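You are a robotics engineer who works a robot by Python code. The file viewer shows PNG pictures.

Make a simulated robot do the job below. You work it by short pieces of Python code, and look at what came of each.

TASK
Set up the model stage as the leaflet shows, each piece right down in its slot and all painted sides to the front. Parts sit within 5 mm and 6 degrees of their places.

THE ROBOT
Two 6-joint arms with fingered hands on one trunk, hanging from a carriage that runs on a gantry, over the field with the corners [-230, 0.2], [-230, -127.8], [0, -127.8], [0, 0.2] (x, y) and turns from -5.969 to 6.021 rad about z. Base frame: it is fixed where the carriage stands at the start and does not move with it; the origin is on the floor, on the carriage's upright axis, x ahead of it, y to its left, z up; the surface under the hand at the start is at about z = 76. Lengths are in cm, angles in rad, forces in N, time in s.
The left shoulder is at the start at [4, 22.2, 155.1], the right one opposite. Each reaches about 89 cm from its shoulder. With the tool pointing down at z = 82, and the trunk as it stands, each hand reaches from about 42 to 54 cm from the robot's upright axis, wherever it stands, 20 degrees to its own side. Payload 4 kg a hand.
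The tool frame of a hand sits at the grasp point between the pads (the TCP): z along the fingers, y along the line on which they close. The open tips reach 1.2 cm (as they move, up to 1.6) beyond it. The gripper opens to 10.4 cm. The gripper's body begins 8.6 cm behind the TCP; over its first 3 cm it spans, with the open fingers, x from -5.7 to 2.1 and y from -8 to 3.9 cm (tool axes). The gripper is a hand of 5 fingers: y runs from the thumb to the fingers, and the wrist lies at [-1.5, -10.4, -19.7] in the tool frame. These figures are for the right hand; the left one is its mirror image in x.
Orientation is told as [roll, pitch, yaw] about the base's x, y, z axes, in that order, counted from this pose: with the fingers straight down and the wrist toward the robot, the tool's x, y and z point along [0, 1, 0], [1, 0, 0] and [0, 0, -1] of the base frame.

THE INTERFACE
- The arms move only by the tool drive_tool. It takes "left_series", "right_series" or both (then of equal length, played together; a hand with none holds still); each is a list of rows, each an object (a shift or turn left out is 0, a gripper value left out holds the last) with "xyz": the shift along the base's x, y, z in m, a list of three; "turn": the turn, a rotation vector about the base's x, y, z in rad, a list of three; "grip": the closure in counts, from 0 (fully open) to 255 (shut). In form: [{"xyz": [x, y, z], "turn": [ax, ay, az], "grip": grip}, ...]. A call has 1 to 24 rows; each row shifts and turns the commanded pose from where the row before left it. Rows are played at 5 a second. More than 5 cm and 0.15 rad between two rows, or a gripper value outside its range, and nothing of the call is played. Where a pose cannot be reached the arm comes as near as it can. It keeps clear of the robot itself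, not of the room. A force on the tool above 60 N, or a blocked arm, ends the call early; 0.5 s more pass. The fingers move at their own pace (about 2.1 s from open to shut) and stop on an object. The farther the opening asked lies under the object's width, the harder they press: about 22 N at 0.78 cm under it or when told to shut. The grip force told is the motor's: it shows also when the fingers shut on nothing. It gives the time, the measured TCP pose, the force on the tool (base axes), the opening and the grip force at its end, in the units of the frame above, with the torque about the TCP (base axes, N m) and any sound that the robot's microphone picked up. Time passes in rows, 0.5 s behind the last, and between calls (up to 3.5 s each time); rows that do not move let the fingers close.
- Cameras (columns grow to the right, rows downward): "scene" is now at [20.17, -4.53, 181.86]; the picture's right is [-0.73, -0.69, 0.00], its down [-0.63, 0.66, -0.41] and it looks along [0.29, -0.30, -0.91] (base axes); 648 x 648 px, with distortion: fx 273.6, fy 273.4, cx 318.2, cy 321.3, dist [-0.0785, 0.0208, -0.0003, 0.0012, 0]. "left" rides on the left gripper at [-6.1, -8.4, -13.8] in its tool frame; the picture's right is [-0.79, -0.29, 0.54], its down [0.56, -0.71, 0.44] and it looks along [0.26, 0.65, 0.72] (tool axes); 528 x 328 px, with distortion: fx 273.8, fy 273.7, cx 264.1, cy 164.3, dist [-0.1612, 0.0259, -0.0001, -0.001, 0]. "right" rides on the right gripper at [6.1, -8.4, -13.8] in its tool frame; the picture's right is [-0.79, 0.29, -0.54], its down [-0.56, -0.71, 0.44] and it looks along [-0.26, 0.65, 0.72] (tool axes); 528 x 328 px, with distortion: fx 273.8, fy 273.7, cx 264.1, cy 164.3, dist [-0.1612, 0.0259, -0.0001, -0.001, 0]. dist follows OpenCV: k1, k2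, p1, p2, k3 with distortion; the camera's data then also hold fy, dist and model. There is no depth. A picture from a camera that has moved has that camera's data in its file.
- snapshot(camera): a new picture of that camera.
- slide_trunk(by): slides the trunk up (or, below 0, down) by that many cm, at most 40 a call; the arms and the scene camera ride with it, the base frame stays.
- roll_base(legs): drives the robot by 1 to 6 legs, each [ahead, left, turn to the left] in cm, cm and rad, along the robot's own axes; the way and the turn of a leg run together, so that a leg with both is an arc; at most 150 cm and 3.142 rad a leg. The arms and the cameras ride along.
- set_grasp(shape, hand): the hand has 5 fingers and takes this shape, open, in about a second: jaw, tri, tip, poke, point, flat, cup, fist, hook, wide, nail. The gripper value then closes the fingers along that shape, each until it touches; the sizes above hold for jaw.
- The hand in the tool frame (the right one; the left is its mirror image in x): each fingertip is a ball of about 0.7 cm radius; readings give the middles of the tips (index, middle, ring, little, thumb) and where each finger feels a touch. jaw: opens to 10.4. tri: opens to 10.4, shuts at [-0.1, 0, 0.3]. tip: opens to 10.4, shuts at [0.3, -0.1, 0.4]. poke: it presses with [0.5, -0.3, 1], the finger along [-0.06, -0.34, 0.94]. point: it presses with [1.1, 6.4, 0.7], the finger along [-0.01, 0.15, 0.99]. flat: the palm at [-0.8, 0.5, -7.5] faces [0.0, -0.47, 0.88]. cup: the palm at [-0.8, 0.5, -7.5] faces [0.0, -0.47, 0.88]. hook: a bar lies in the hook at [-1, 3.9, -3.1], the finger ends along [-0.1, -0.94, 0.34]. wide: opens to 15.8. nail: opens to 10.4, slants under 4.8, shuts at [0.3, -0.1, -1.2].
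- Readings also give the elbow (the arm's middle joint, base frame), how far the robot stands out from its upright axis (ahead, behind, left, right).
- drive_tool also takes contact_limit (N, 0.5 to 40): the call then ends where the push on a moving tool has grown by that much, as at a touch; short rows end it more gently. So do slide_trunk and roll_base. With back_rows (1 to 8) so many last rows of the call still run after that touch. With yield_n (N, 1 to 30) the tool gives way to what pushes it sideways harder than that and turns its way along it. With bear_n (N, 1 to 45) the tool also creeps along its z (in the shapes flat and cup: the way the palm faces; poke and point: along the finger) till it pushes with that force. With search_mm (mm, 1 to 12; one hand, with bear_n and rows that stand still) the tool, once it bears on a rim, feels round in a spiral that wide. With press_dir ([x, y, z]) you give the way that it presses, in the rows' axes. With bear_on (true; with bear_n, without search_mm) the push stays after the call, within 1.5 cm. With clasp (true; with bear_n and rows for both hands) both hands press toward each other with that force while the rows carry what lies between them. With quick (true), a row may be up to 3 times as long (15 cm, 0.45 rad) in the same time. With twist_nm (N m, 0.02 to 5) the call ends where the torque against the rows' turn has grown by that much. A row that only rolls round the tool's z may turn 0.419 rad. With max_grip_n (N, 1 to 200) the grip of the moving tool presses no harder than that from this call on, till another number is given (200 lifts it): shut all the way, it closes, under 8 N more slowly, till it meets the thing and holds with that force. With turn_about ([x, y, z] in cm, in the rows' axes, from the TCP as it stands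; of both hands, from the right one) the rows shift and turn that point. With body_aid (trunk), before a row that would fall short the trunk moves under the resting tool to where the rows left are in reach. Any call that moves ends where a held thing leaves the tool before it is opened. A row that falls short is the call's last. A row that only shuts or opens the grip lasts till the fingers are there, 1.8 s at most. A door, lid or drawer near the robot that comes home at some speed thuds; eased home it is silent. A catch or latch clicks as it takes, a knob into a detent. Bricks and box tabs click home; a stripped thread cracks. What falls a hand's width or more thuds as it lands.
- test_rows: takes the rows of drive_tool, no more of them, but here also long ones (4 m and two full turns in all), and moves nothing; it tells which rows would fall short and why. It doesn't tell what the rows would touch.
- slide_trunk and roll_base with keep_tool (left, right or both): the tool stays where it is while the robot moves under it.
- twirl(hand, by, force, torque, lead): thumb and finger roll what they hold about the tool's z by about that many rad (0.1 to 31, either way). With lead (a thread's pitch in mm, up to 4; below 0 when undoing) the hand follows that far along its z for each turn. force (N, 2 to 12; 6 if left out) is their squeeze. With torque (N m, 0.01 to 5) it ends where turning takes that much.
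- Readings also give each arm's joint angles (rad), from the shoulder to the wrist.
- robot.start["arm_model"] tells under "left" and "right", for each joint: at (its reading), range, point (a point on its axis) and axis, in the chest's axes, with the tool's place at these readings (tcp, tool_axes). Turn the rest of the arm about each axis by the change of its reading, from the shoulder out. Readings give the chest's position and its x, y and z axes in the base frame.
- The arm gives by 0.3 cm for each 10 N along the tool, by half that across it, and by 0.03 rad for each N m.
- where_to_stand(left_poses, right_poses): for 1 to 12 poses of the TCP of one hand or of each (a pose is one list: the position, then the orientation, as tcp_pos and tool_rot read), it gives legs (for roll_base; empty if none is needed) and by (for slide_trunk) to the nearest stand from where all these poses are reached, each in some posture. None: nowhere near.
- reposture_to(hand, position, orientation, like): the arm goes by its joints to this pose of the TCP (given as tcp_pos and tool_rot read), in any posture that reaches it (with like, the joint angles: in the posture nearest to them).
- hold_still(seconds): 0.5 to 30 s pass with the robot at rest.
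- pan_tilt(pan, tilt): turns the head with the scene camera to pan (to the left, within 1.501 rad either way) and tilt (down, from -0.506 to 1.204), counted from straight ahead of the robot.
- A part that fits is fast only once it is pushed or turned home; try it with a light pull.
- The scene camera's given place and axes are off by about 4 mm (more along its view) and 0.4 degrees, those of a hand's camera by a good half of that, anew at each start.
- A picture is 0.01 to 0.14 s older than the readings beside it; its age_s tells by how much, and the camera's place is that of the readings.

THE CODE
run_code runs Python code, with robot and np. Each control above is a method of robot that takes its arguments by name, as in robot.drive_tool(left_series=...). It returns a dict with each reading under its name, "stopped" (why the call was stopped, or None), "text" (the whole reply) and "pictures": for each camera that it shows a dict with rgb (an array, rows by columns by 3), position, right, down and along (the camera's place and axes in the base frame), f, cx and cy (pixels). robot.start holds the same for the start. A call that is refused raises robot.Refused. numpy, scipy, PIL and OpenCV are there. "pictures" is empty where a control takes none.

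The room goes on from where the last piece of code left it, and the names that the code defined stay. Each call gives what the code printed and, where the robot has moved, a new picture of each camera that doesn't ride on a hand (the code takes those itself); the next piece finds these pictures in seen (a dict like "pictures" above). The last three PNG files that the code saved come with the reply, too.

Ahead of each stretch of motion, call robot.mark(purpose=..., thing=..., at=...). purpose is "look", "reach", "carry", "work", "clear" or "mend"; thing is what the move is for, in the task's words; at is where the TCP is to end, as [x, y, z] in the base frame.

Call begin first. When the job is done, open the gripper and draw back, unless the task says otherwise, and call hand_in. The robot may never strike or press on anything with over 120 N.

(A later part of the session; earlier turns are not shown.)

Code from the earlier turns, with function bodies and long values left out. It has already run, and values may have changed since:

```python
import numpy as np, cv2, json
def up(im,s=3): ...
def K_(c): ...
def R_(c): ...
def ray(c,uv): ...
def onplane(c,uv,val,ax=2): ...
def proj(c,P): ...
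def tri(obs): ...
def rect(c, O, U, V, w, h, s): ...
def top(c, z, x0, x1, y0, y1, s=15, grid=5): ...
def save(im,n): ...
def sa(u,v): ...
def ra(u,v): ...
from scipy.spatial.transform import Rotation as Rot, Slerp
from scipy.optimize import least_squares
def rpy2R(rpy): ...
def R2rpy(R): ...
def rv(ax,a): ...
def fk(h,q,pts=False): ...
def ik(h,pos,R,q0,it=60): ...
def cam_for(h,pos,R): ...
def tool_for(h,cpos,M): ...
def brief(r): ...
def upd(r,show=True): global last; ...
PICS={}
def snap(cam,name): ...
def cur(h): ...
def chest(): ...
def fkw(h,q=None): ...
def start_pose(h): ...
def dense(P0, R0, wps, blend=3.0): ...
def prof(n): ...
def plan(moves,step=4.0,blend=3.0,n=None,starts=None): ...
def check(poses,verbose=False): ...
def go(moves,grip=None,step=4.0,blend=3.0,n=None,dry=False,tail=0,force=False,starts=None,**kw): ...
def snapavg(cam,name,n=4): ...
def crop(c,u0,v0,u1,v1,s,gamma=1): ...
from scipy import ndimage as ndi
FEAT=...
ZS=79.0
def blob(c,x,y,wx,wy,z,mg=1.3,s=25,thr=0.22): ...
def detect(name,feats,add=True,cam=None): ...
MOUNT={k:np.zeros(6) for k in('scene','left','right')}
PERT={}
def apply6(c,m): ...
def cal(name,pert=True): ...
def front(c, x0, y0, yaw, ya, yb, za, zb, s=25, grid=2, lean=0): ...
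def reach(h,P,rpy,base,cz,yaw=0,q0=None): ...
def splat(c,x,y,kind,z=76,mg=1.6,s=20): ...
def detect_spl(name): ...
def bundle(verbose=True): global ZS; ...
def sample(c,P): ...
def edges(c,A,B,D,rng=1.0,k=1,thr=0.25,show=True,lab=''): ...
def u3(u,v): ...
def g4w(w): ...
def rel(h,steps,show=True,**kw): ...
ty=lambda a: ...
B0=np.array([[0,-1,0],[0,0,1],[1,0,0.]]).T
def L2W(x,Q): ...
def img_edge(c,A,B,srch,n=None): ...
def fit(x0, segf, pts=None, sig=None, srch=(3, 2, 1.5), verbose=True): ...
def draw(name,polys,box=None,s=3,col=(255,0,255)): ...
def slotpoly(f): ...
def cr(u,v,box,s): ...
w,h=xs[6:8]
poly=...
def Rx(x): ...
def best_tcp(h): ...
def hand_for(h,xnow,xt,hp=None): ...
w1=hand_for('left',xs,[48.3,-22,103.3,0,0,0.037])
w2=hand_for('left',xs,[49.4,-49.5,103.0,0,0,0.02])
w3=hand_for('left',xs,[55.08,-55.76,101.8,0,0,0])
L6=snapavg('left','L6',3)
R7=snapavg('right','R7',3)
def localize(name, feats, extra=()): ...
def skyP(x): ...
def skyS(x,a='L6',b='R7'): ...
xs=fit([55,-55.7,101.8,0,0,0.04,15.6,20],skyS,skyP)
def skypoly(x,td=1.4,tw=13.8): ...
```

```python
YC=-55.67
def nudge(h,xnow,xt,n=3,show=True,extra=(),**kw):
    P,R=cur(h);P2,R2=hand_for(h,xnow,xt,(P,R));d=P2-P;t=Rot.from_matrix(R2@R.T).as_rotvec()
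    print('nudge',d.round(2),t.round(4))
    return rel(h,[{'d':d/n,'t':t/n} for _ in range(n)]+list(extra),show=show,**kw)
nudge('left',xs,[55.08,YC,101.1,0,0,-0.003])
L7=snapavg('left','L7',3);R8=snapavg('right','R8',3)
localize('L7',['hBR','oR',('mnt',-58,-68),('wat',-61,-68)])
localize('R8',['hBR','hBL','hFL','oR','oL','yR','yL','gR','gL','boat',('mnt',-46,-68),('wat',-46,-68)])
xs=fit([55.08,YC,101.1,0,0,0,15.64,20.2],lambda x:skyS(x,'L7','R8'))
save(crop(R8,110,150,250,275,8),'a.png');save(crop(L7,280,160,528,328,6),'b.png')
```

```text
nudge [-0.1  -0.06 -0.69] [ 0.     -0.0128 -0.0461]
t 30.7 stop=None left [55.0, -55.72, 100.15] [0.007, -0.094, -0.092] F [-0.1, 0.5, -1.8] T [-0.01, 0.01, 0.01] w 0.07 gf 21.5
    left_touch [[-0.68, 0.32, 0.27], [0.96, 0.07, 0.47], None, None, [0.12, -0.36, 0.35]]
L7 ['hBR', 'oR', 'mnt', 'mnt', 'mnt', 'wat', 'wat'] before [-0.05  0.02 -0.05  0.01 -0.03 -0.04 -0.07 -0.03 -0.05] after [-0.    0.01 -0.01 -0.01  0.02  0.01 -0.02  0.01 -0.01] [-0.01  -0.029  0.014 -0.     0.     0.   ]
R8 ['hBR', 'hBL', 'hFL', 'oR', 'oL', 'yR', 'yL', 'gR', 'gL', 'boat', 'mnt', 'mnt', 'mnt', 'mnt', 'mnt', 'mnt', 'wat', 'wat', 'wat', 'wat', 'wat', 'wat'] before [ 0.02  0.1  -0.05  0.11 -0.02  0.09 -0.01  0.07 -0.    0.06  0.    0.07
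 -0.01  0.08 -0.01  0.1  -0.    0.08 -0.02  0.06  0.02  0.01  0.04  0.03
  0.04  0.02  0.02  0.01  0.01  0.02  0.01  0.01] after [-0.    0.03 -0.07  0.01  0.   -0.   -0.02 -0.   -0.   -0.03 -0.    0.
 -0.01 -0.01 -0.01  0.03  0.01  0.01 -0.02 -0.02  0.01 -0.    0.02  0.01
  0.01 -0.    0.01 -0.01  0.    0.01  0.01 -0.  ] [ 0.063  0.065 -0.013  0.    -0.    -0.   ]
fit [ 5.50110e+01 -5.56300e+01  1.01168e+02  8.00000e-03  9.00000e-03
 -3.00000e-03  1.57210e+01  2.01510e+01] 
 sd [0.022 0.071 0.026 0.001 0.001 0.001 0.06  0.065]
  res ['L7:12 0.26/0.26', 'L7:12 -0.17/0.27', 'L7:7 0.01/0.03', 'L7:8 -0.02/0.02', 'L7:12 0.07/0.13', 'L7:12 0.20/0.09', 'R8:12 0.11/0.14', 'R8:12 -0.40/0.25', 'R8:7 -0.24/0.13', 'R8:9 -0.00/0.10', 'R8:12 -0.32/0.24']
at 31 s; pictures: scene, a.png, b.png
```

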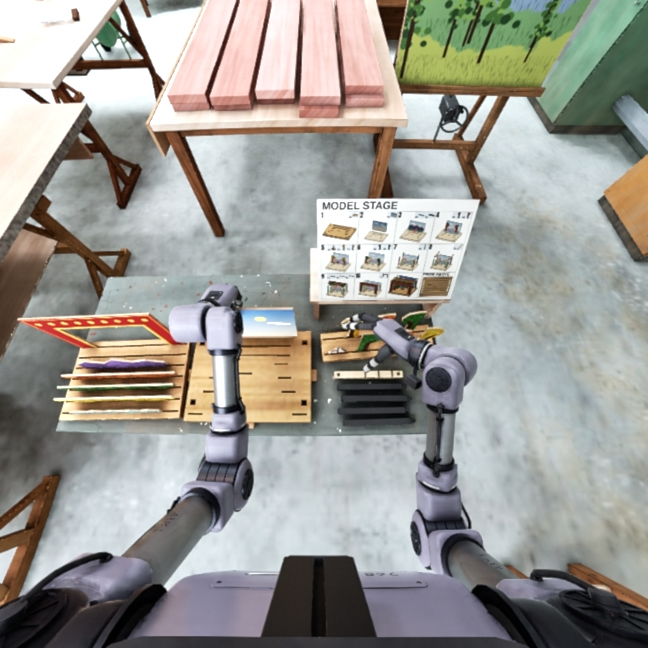

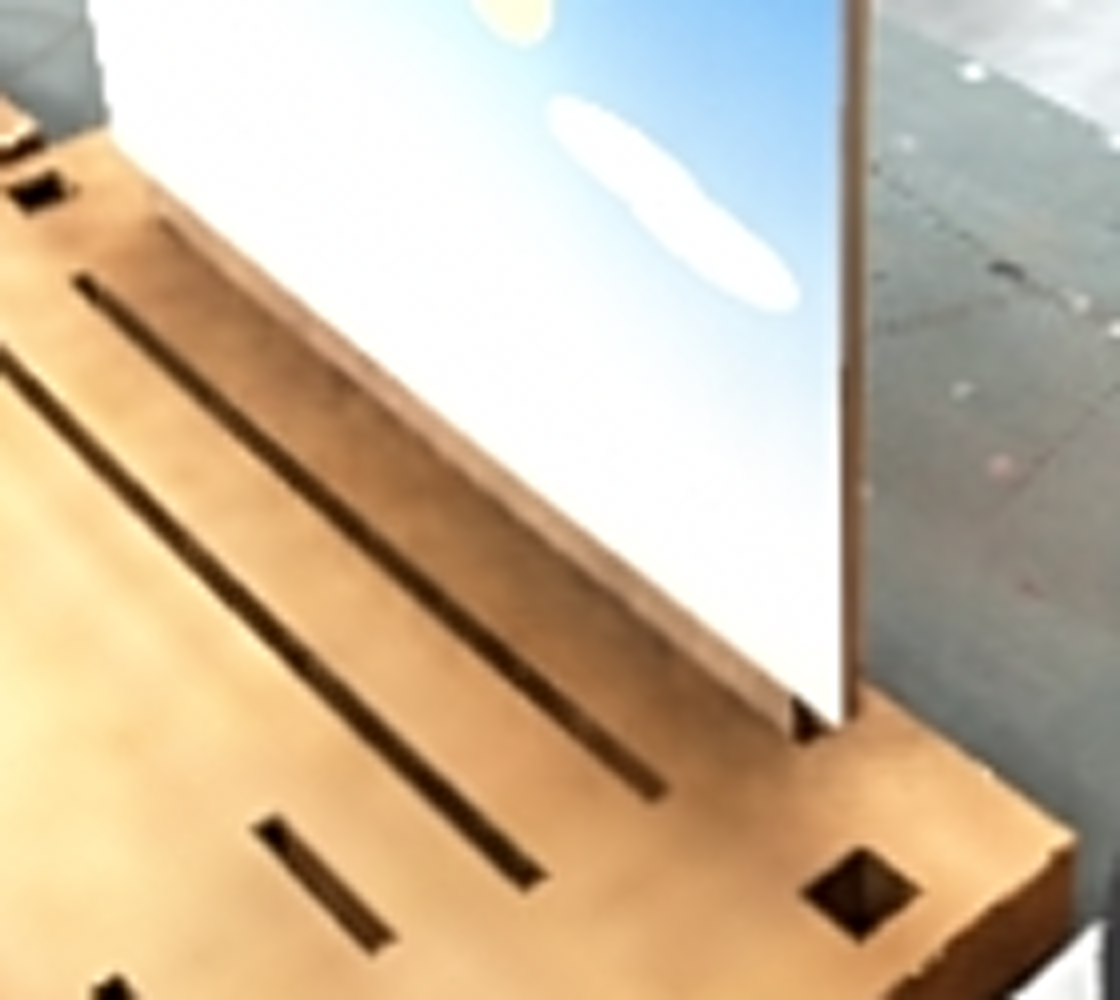

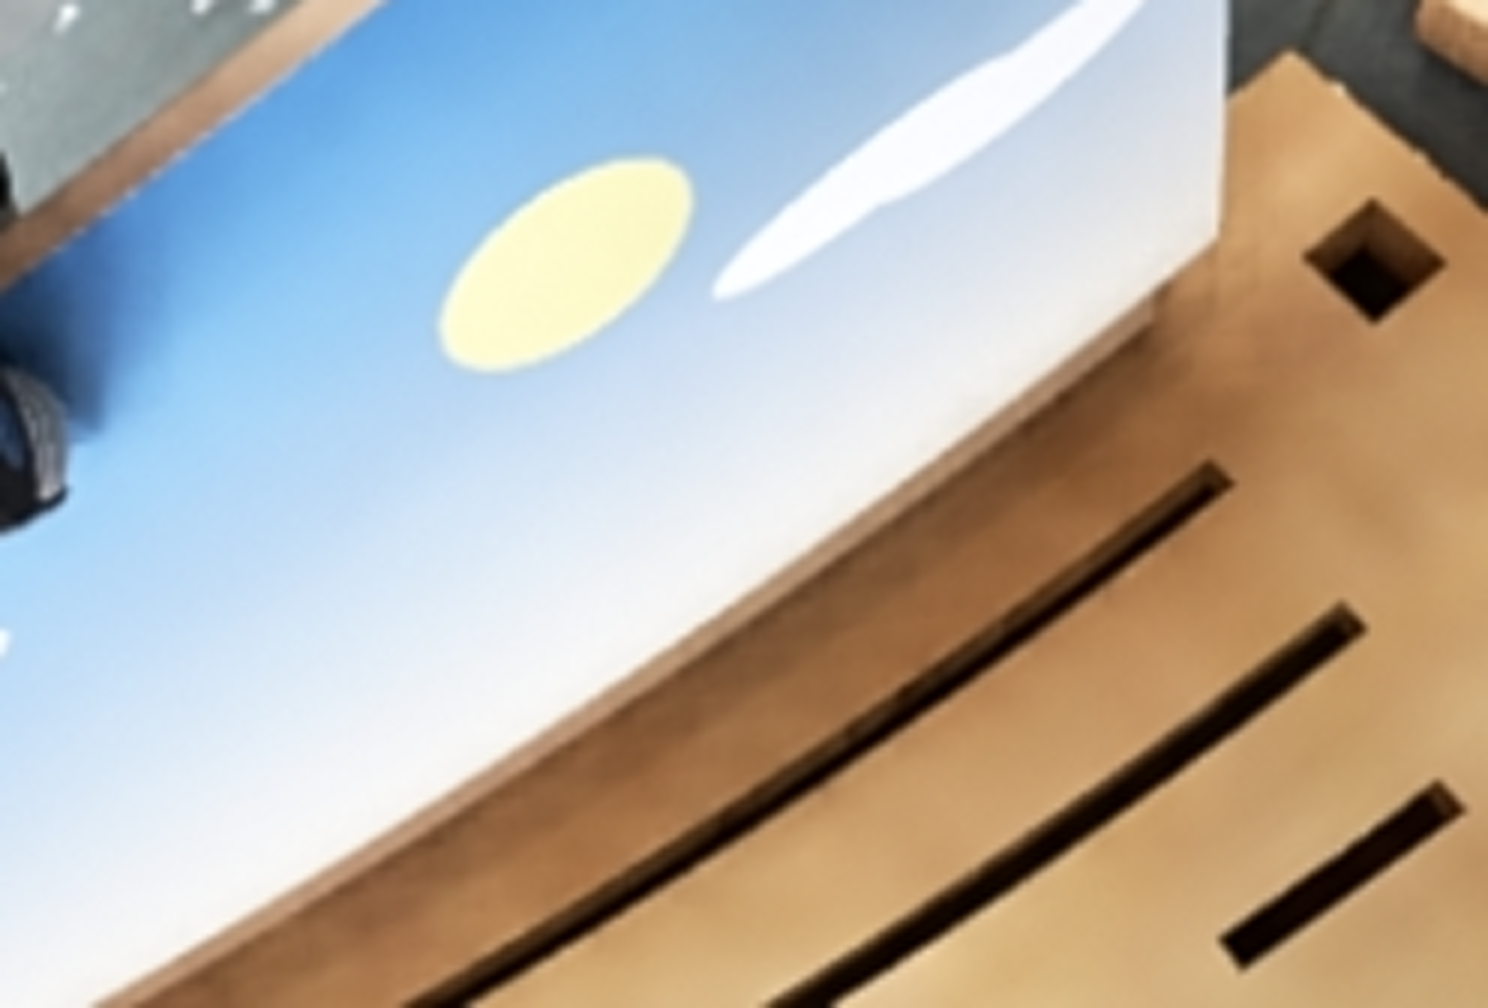

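```python
for f,hl in (('sky',14),('mnt',13),('wat',13)):
    x=FEAT[f][0]
    for n,sg in (('R4',-1),('L6',-1),('R4',1),('R0',1),('L1',1)):
        edges(cal(n),[x-.12,YC+sg*hl,ZS],[x+.12,YC+sg*hl,ZS],[0,sg,0],0.6,thr=.6,lab=f+' '+n)
x=xs
for n in ('L7','R8'):
    A=L2W(x,[[14,-20.4,-.3],[14,-21.0,-.3],[15,-20.4,-.3],[15.6,-17,-.3],[15.6,-19.5,-.3]])
    edges(cal(n),A[0],A[1],A[2]-A[0],0.7,lab='tab end '+n)
    edges(cal(n),A[3],A[4],A[2]-A[0],0.7,lab='side '+n)
    A=L2W(x,[[-8,-21.2,-.3],[13,-21.2,-.3],[-8,-22.2,-.3]])
    edges(cal(n),A[0],A[1],A[2]-A[0],1.5,k=3,thr=0.12,lab='bottom '+n)
```

```text
sky R4 [ 55.1 -69.7  79.1] 0.02 (21) 76,36,-2>241,201,143
sky L6 [ 55.1 -69.7  79.1] -0.12 (22) 43,15,0>176,132,91
sky R4 [ 55.1 -41.7  79.1] 0.12 (9) 135,98,50>217,181,125
sky R0 [ 55.1 -41.7  79.1] 0.02 (19) 68,32,-2>219,173,118
sky L1 [ 55.1 -41.7  79.1] -0.01 (23) 24,5,0>200,158,109
mnt R4 [ 51.7 -68.7  79.1] 0.01 (16) 90,47,6>226,176,119
mnt L6 [ 51.7 -68.7  79.1] -0.11 (15) 57,30,7>154,109,70
mnt R4 [ 51.7 -42.7  79.1] 0.06 (12) 120,80,32>228,187,130
mnt R0 [ 51.7 -42.7  79.1] 0.06 (20) 80,44,5>235,189,131
mnt L1 [ 51.7 -42.7  79.1] 0.01 (26) 19,4,-2>206,167,118
wat R4 [ 48.3 -68.7  79.1] 0.04 (24) 77,48,11>254,234,176
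wat L6 [ 48.3 -68.7  79.1] -0.11 (26) 55,31,9>196,156,109
wat R4 [ 48.3 -42.7  79.1] 0.00 (16) 110,90,47>235,230,184
wat R0 [ 48.3 -42.7  79.1] 0.01 (25) 87,56,16>255,238,187
wat L1 [ 48.3 -42.7  79.1] -0.00 (33) 17,4,-1>224,195,154
tab end L7 [ 54.5 -69.5  80.4] 0.19 (5) 159,124,94>129,91,61 | 0.61 (5) 131,92,60>161,118,82
side L7 [ 54.5 -71.1  82.8] 0.14 (12) 241,230,217>186,148,109
bottom L7 [ 54.5 -51.   80. ] -1.01 (5) 236,221,207>200,174,152 | 0.38 (4) 175,135,104>144,103,72
bottom L7 [ 54.5 -58.   80. ] -1.05 (6) 236,222,207>197,172,150 | 0.36 (4) 168,130,99>132,94,64
bottom L7 [ 54.5 -65.   79.9] -1.08 (6) 227,211,195>183,157,135 | 0.32 (4) 155,120,90>118,83,55
tab end R8 [ 54.5 -69.5  80.4] 0.16 (13) 171,137,108>67,40,20
side R8 [ 54.5 -71.1  82.8] 0.11 (21) 258,259,255>127,98,75 | 0.61 (6) 105,70,44>139,103,75
bottom R8 [ 54.5 -51.   80. ] -0.86 (8) 251,241,223>209,176,147 | 0.43 (4) 195,148,113>156,111,75
bottom R8 [ 54.5 -58.   80. ] -0.91 (7) 250,239,221>210,177,147 | 0.38 (5) 191,147,110>147,105,68
bottom R8 [ 54.5 -65.   79.9] -1.02 (9) 250,240,222>196,164,136 | 0.34 (5) 173,133,99>128,90,58
at 31 s; pictures: none, as the robot has not moved
```

```python
rel('left',[{'d':(0.26,-0.05,-0.05)},{'d':(0,0,-0.15)}]+[{'d':(0,0,-0.25)}]*8,contact_limit=4)
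L8=snapavg('left','L8',2);R9=snapavg('right','R9',2)
save(crop(R9,90,70,250,275,6),'a.png');save(crop(L8,280,160,528,328,5),'b.png')
```

```text
t 32.4 stop=stopped in row 6 (left hand): the force on the tool changed by as much as was asked; the commanded pose now lies on the row's line, as far along as the tool got left [55.28, -55.83, 99.74] [0.009, -0.098, -0.091] F [-0.3, 0.8, -1.5] T [0.0, -0.01, 0.0] w 0.07 gf 22.1
    left_touch [[-0.53, 0.28, 0.28], [1.08, 0.05, 0.34], None, None, [0.07, -0.41, 0.3]]
    stopped in row 6 (left hand) the force on the tool changed by as much as was asked; the commanded pose now lies on the row's line, as far along as the tool got
at 32 s; pictures: scene, a.png, b.png
```

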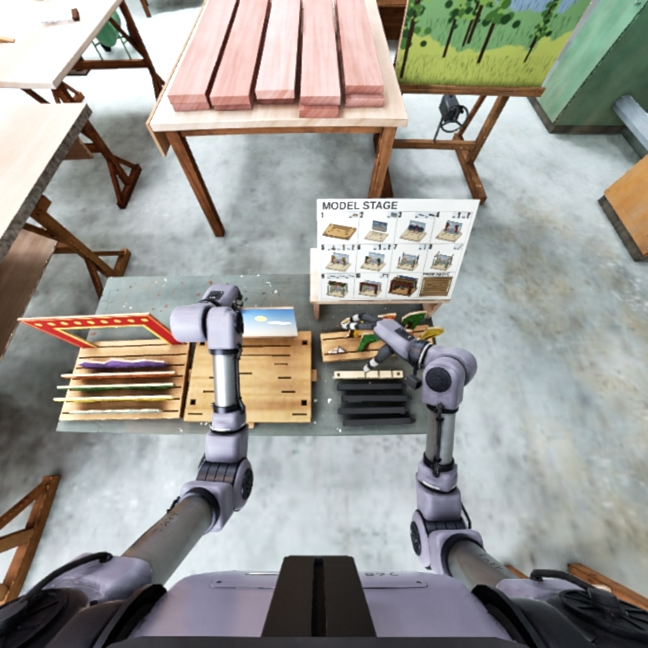

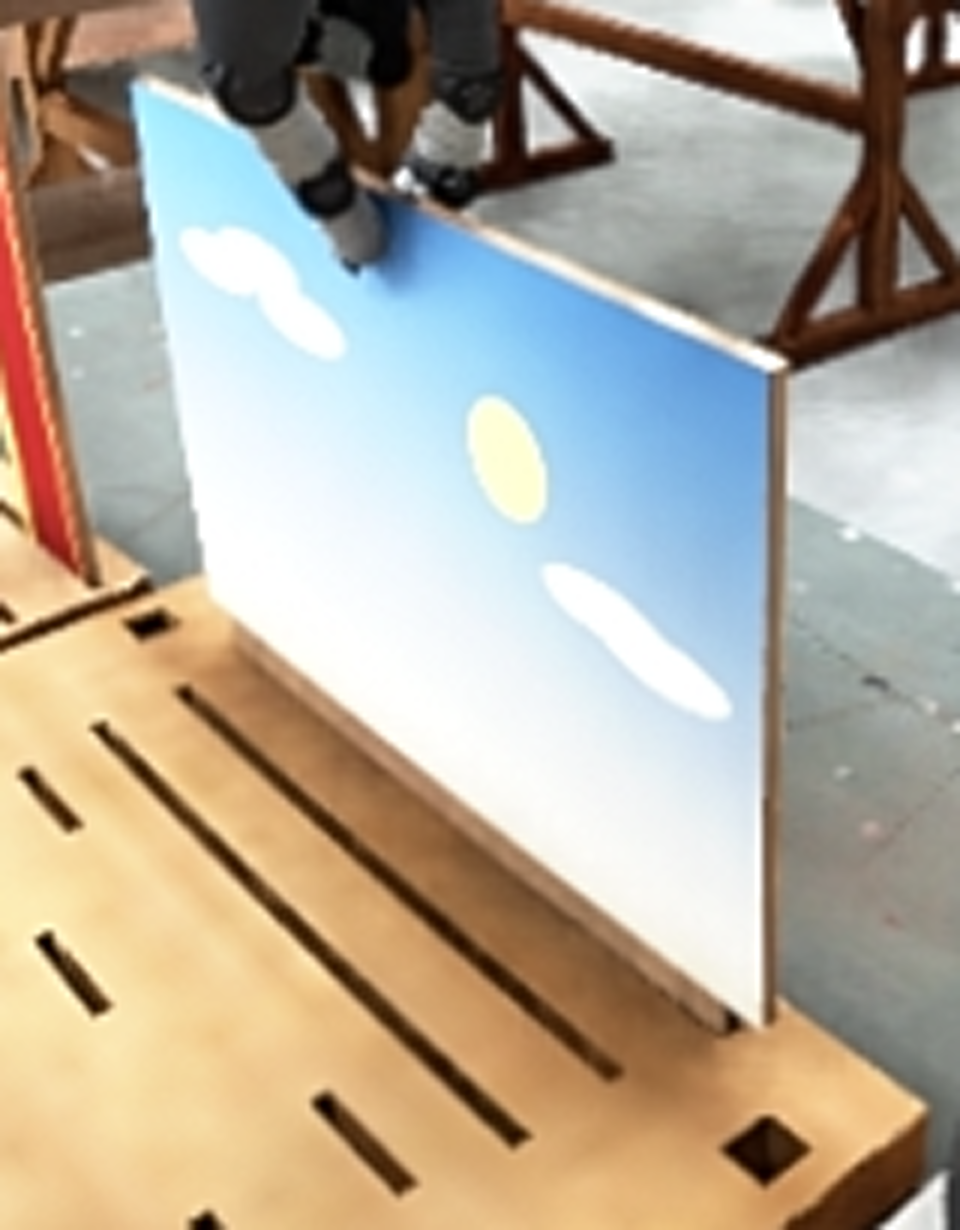

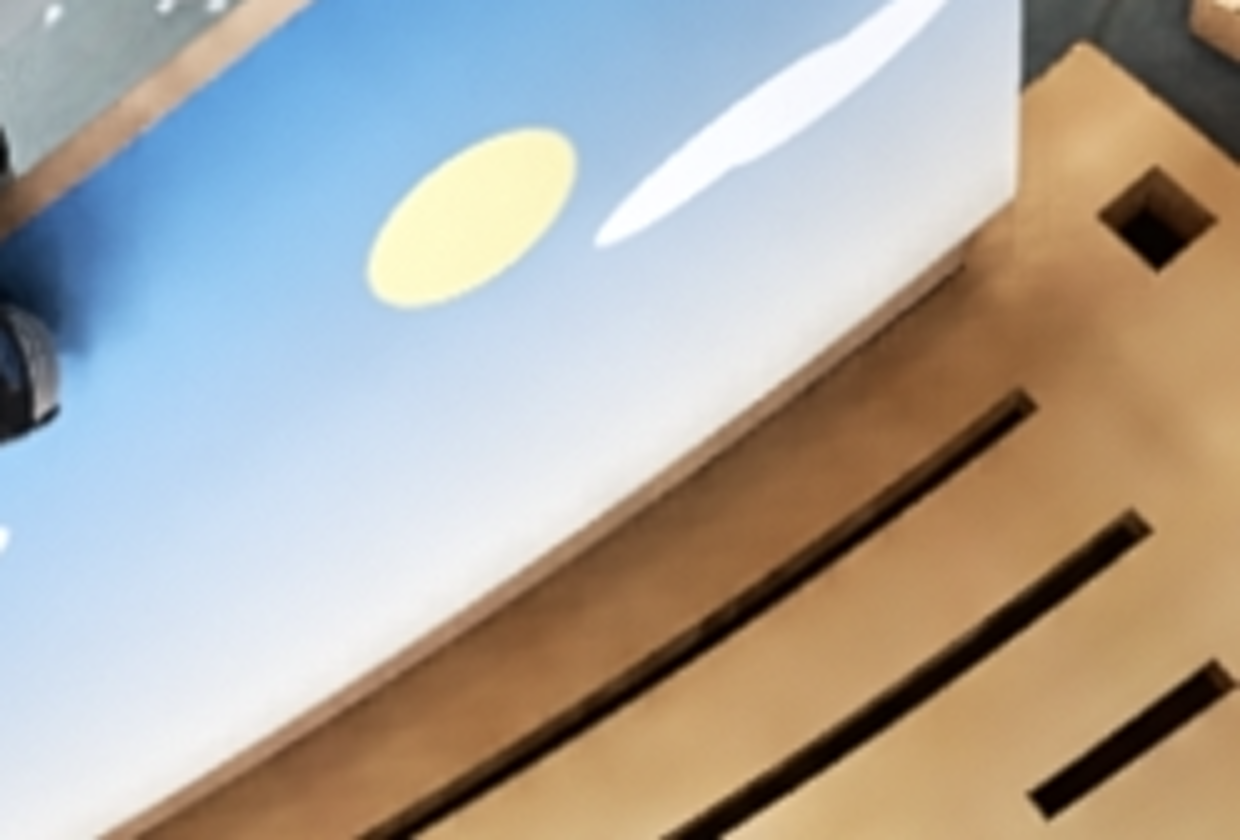

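```python
localize('L8',['hBR','oR',('mnt',-58,-68),('wat',-61,-68)])
localize('R9',['hBR','hBL','hFL','oR','oL','yR','yL','gR','gL','boat',('mnt',-46,-68),('wat',-46,-68)])
xs=fit([55.27,YC,100.7,0.008,0.009,0,15.64,20.2],lambda x:skyS(x,'L8','R9'))
for n in ('L8','R9'):
    edges(cal(n),[55.08,-48,ZS],[55.08,-69,ZS],[1,0,0],0.9,k=4,thr=0.12,lab=n)
edges(cal('L6'),[55.08,-63,ZS],[55.08,-69,ZS],[1,0,0],0.9,k=2,thr=0.3,lab='L6')
edges(cal('R4'),[55.08,-43,ZS],[55.08,-69,ZS],[1,0,0],0.9,k=4,thr=0.3,lab='R4')
edges(cal('L1'),[55.08,-42.5,ZS],[55.08,-47,ZS],[1,0,0],0.9,k=1,thr=0.3,lab='L1')
edges(cal('R0'),[55.08,-43,ZS],[55.08,-57,ZS],[1,0,0],0.9,k=2,thr=0.3,lab='R0')
edges(cal('L8'),[51.67,-52,ZS],[51.67,-68,ZS],[1,0,0],0.9,k=3,thr=0.3,lab='L8 mnt')
save(np.vstack([top(cal('L8'),ZS,50,58,-73,-44,50,grid=1),top(cal('R9'),ZS,50,58,-73,-44,50,grid=1)]),'a.png')
save(crop(R9,195,220,235,255,24),'b.png')
```

```text
L8 ['hBR', 'mnt', 'mnt', 'mnt', 'wat', 'wat'] before [-0.01  0.04 -0.02 -0.02 -0.04 -0.01 -0.01] after [ 0.01  0.01 -0.01 -0.01 -0.02  0.01  0.01] [ 0.01  -0.044 -0.018 -0.    -0.     0.   ]
R9 ['hBR', 'hBL', 'hFL', 'oR', 'oL', 'yR', 'yL', 'gR', 'gL', 'boat', 'mnt', 'mnt', 'mnt', 'mnt', 'mnt', 'mnt', 'wat', 'wat', 'wat', 'wat', 'wat', 'wat'] before [0.08 0.1  0.01 0.1  0.03 0.09 0.04 0.08 0.05 0.07 0.04 0.08 0.03 0.08
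 0.03 0.1  0.03 0.11 0.03 0.06 0.08 0.06 0.09 0.1  0.08 0.08 0.06 0.06
 0.05 0.06 0.06 0.06] after [ 0.    0.03 -0.05 -0.    0.01 -0.   -0.02 -0.   -0.   -0.02 -0.    0.01
 -0.01 -0.01 -0.01  0.03  0.    0.02 -0.02 -0.02  0.02 -0.    0.02  0.03
  0.01  0.    0.01 -0.   -0.    0.01 -0.   -0.01] [ 0.046  0.105 -0.023  0.    -0.    -0.   ]
fit [ 5.52520e+01 -5.57530e+01  1.00633e+02  5.00000e-03  1.40000e-02
  8.00000e-03  1.55810e+01  1.99870e+01] 
 sd [0.022 0.067 0.026 0.001 0.001 0.001 0.057 0.06 ]
  res ['L8:12 0.10/0.04', 'L8:12 -0.30/0.20', 'L8:7 0.09/0.02', 'L8:8 -0.03/0.02', 'L8:12 0.01/0.09', 'L8:12 0.08/0.04', 'R9:12 0.30/0.16', 'R9:12 -0.47/0.32', 'R9:7 0.39/0.06', 'R9:9 -0.00/0.06', 'R9:12 -0.10/0.11']
L8 [ 55.1 -50.6  79.1] -0.67 (2) 131,90,57>119,81,53 | -0.43 (12) 115,77,48>175,137,109 | 0.00 (17) 170,136,109>240,232,223
L8 [ 55.1 -55.9  79.1] -0.61 (2) 127,86,53>118,81,52 | -0.40 (13) 112,74,44>169,131,103 | 0.04 (17) 166,132,106>239,231,223
L8 [ 55.1 -61.1  79.1] -0.57 (2) 114,79,50>112,80,53 | -0.35 (13) 101,68,41>164,130,101 | 0.08 (19) 160,128,101>236,228,219
L8 [ 55.1 -66.4  79.1] -0.47 (4) 108,73,45>105,74,50 | -0.29 (14) 92,60,35>152,119,93 | 0.11 (19) 150,118,93>230,222,212
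R9 [ 55.1 -50.6  79.1] -0.38 (6) 134,92,59>180,137,105 | 0.49 (12) 178,146,119>251,242,228
R9 [ 55.1 -55.9  79.1] -0.33 (5) 131,90,56>169,127,95 | 0.53 (11) 178,146,118>247,237,220
R9 [ 55.1 -61.1  79.1] -0.29 (6) 114,78,48>159,122,91 | 0.58 (13) 162,132,105>245,235,218
R9 [ 55.1 -66.4  79.1] -0.54 (2) 123,84,51>113,77,47 | -0.23 (6) 113,77,47>159,122,92 | 0.62 (14) 157,127,100>243,232,214
L6 [ 55.1 -64.5  79.1] -0.30 (22) 168,126,90>35,13,0 | 0.19 (13) 63,38,18>157,122,93 | 0.66 (17) 168,136,107>239,231,221
L6 [ 55.1 -67.5  79.1] -0.31 (22) 165,121,84>34,12,0 | -0.10 (8) 59,33,12>63,38,18 | 0.32 (14) 68,40,18>161,125,95 | 0.77 (15) 166,132,103>230,217,205
R4 [ 55.1 -46.2  79.1] -0.31 (19) 237,201,149>84,48,14 | 0.26 (19) 82,48,13>236,205,153
R4 [ 55.1 -52.8  79.1] -0.30 (20) 237,199,147>75,41,10 | 0.27 (20) 79,46,14>242,211,158
R4 [ 55.1 -59.2  79.1] -0.32 (20) 242,203,150>77,44,13 | 0.27 (21) 72,41,12>242,211,158
R4 [ 55.1 -65.8  79.1] -0.31 (20) 241,198,145>79,42,10 | 0.28 (21) 78,42,11>244,209,155
L1 [ 55.1 -44.8  79.1] -0.31 (27) 214,178,131>23,6,-1 | 0.29 (25) 36,16,1>220,184,136
R0 [ 55.1 -46.5  79.1] -0.29 (18) 230,190,139>80,47,13 | 0.29 (17) 81,48,15>230,191,140
R0 [ 55.1 -53.5  79.1] -0.27 (18) 232,192,139>80,47,14 | 0.28 (18) 74,41,10>225,186,135
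L8 mnt [ 51.7 -54.7  79.1] -0.31 (25) 180,145,102>16,1,-1 | 0.00 (9) 18,3,0>72,45,22 | 0.31 (16) 70,44,22>170,126,84
L8 mnt [ 51.7 -60.   79.1] -0.31 (27) 185,144,99>15,0,0 | 0.30 (16) 63,38,18>158,114,74
L8 mnt [ 51.7 -65.3  79.1] -0.32 (25) 172,128,86>16,0,0 | -0.00 (10) 16,0,0>75,45,21 | 0.30 (14) 74,45,22>152,106,66
at 32 s; pictures: a.png, b.png
```

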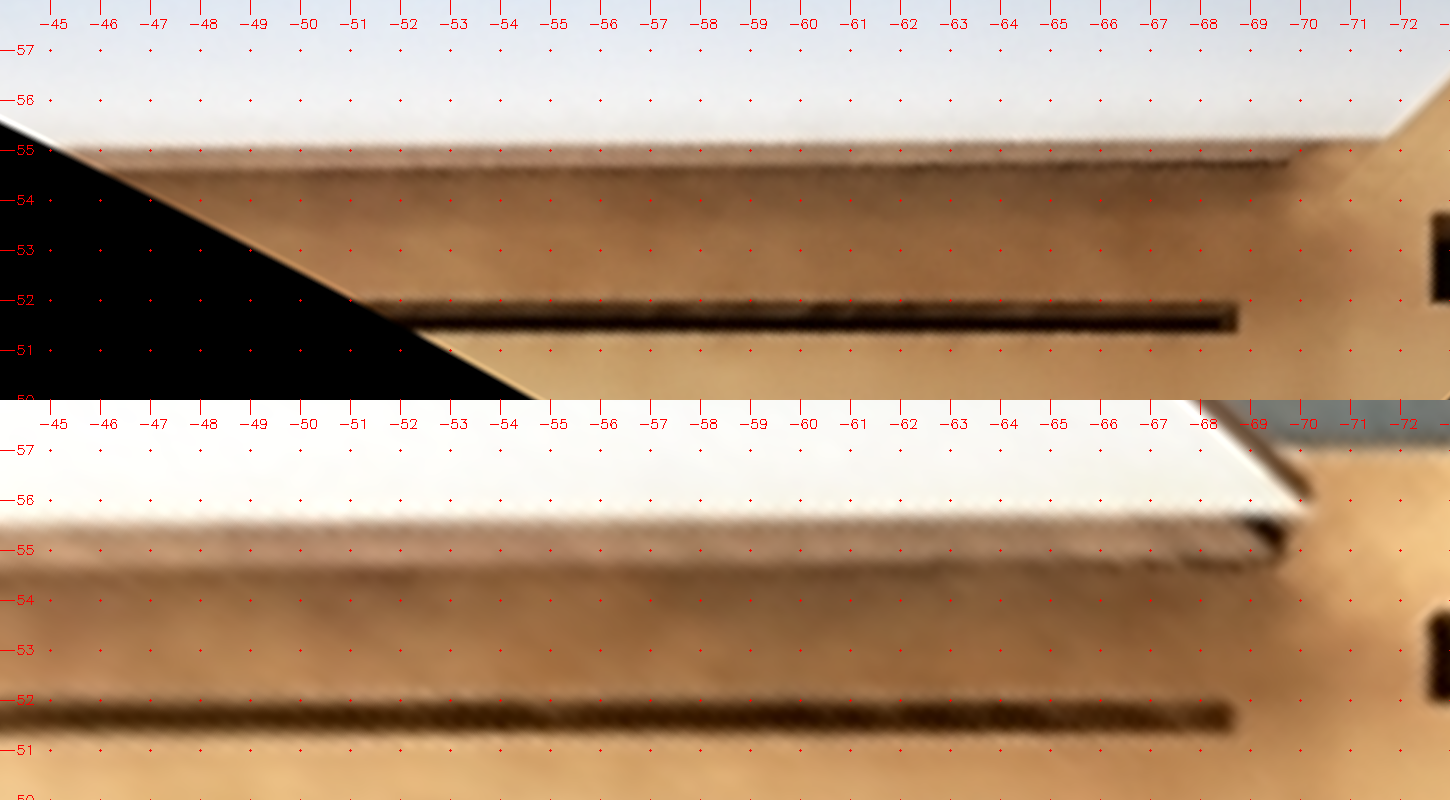

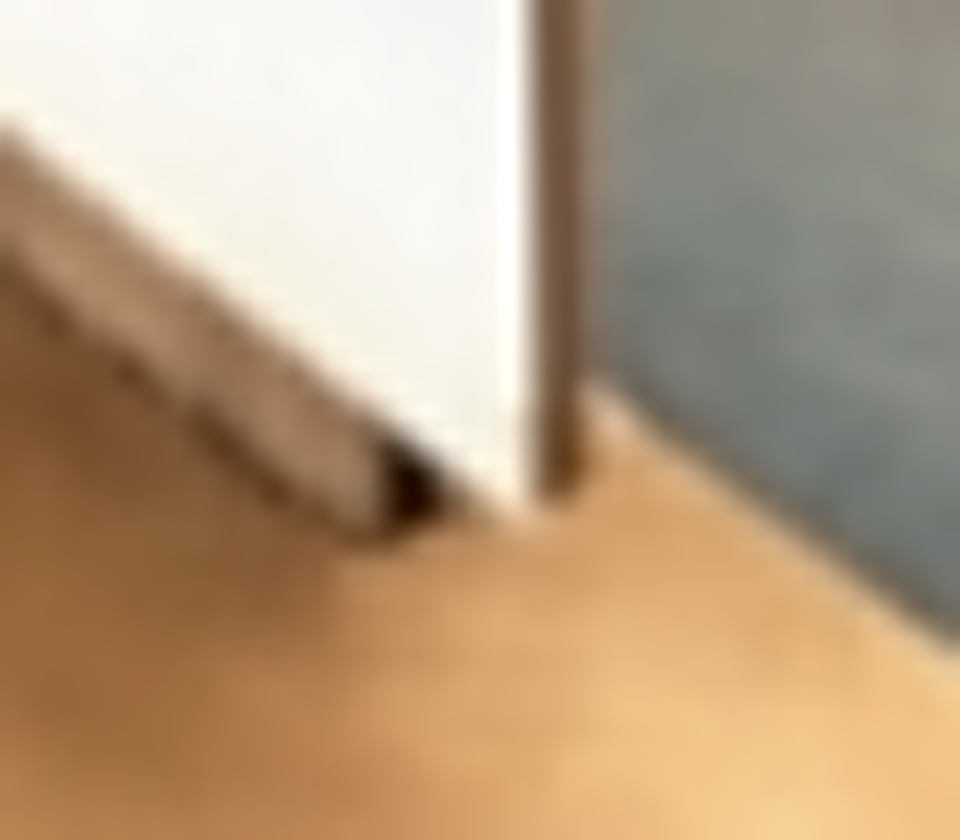

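```python
rel('left',[{'d':(0.04,0,0.12)},{'d':(0.11,0.0,0),'t':(0,0,-0.009)},{'d':(0,0,-0.1)}]+[{'d':(0,0,-0.2)}]*9,contact_limit=4)
L9=snapavg('left','L9',2);R10=snapavg('right','R10',2)
localize('L9',['hBR','oR',('mnt',-58,-68),('wat',-61,-68)])
edges(cal('L9'),[55.08,-48,ZS],[55.08,-69,ZS],[1,0,0],0.9,k=4,thr=0.2)
save(crop(R10,90,70,250,275,5),'a.png')
```

```text
t 34.1 stop=stopped in row 6 (left hand): the force on the tool changed by as much as was asked; the commanded pose now lies on the row's line, as far along as the tool got left [55.47, -55.7, 99.75] [0.008, -0.097, -0.102] F [-1.0, 1.0, -0.9] T [-0.01, 0.02, 0.01] w 0.07 gf 22.0
    left_touch [[-0.53, 0.28, 0.28], [0.97, 0.01, 0.31], None, None, [0.1, -0.38, 0.35]]
    stopped in row 6 (left hand) the force on the tool changed by as much as was asked; the commanded pose now lies on the row's line, as far along as the tool got
L9 ['mnt', 'mnt', 'mnt', 'wat', 'wat'] before [-0.11 -0.   -0.1  -0.12 -0.17 -0.1  -0.12] after [ 0.01 -0.   -0.03  0.01 -0.01] [-0.035 -0.068  0.052 -0.     0.001  0.   ]
 [ 55.1 -50.6  79.1] -0.37 (9) 129,89,58>112,79,55 | -0.19 (20) 98,65,39>175,139,112 | 0.23 (17) 170,137,111>241,233,225
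 [ 55.1 -55.9  79.1] -0.39 (9) 126,87,55>121,88,64 | -0.22 (19) 100,65,38>167,132,106 | 0.20 (17) 165,131,106>238,230,222
 [ 55.1 -61.1  79.1] -0.41 (7) 112,78,50>107,78,54 | -0.24 (19) 89,59,35>165,132,104 | 0.18 (19) 161,130,103>236,228,220
 [ 55.1 -66.4  79.1] -0.43 (6) 108,73,46>111,82,58 | -0.26 (17) 90,59,34>153,121,95 | 0.16 (19) 150,119,94>230,222,213
at 34 s; pictures: scene, a.png
```

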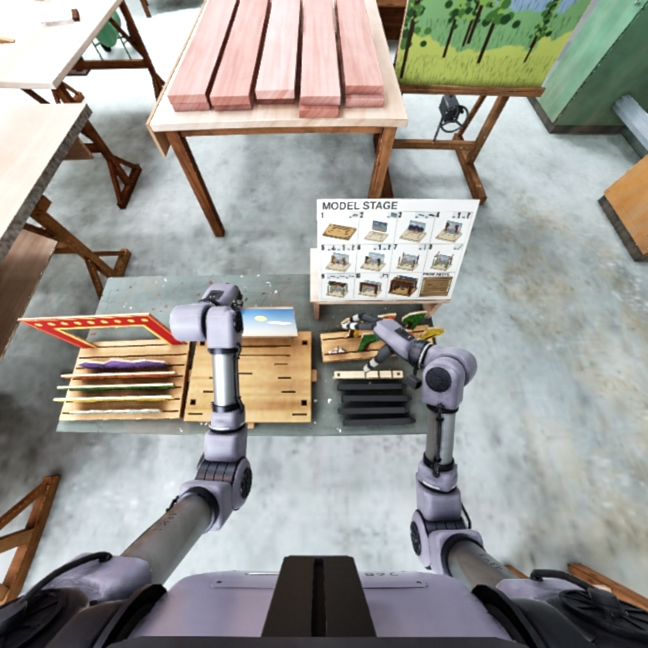

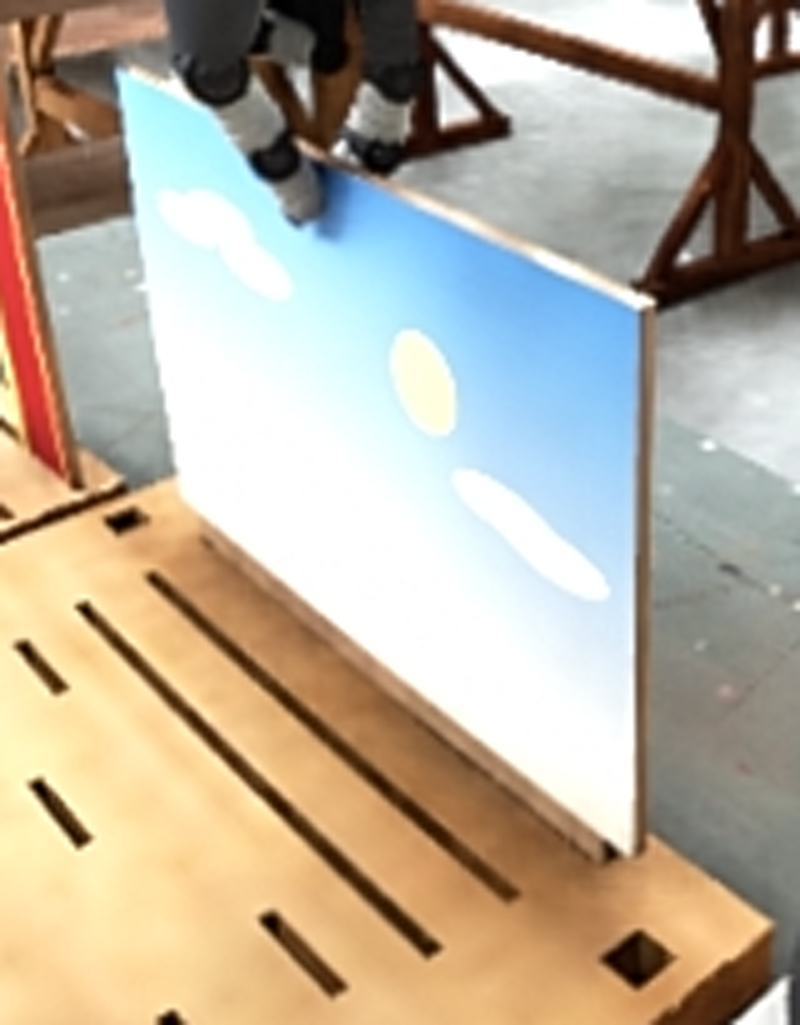

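```python
localize('R10',['hBR','hBL','hFL','oR','oL','yR','yL','gR','gL','boat',('mnt',-46,-68),('wat',-46,-68)])
xs=fit([55.4,-55.75,100.63,0.005,0.014,0,15.6,20.0],lambda x:skyS(x,'L9','R10'))
FEAT['sky']=(55.075,YC,.62,28.05)
a=draw('R10',[slotpoly('sky')],(198,228,228,252),26);b=draw('R10',[slotpoly('sky')],(120,166,150,190),26)
a2=crop(R10,198,228,228,252,26);b2=crop(R10,120,166,150,190,26)
save(np.vstack([np.hstack([b,a]),np.hstack([b2,a2])]),'a.png')
save(np.hstack([draw('L9',[slotpoly('sky')],(455,195,490,230),22),crop(L9,455,195,490,230,22)]),'b.png')
save(np.hstack([crop(R7,198,222,228,252,26),crop(R8,198,222,228,252,26)]),'c.png')
```

```text
R10 ['hBR', 'hBL', 'hFL', 'oR', 'oL', 'yR', 'yL', 'gR', 'gL', 'boat', 'mnt', 'mnt', 'mnt', 'mnt', 'mnt', 'mnt', 'wat', 'wat', 'wat', 'wat', 'wat', 'wat'] before [ 0.03  0.11 -0.01  0.11 -0.01  0.09 -0.    0.07  0.01  0.08  0.    0.08
 -0.    0.09 -0.01  0.09 -0.02  0.1  -0.01  0.06  0.02  0.02  0.03  0.04
  0.04  0.03  0.01  0.01  0.02  0.02  0.02  0.02] after [-0.    0.04 -0.03  0.    0.   -0.   -0.01 -0.    0.   -0.02  0.    0.01
 -0.   -0.01 -0.01  0.03 -0.01  0.01 -0.01 -0.03  0.01  0.    0.01  0.01
  0.01 -0.    0.    0.    0.    0.01  0.   -0.  ] [ 0.071  0.076 -0.011  0.    -0.    -0.   ]
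fit [ 5.54270e+01 -5.56410e+01  1.00649e+02  2.00000e-03  1.40000e-02
 -5.00000e-03  1.56810e+01  2.00770e+01] 
 sd [0.023 0.072 0.027 0.002 0.001 0.001 0.062 0.067]
  res ['L9:12 0.11/0.04', 'L9:12 -0.25/0.28', 'L9:7 0.05/0.02', 'L9:8 -0.02/0.03', 'L9:12 0.03/0.15', 'L9:12 0.11/0.06', 'R10:12 0.22/0.14', 'R10:12 -0.50/0.41', 'R10:7 0.16/0.09', 'R10:9 -0.00/0.13', 'R10:12 -0.18/0.21']
at 34 s; pictures: a.png, b.png, c.png
```

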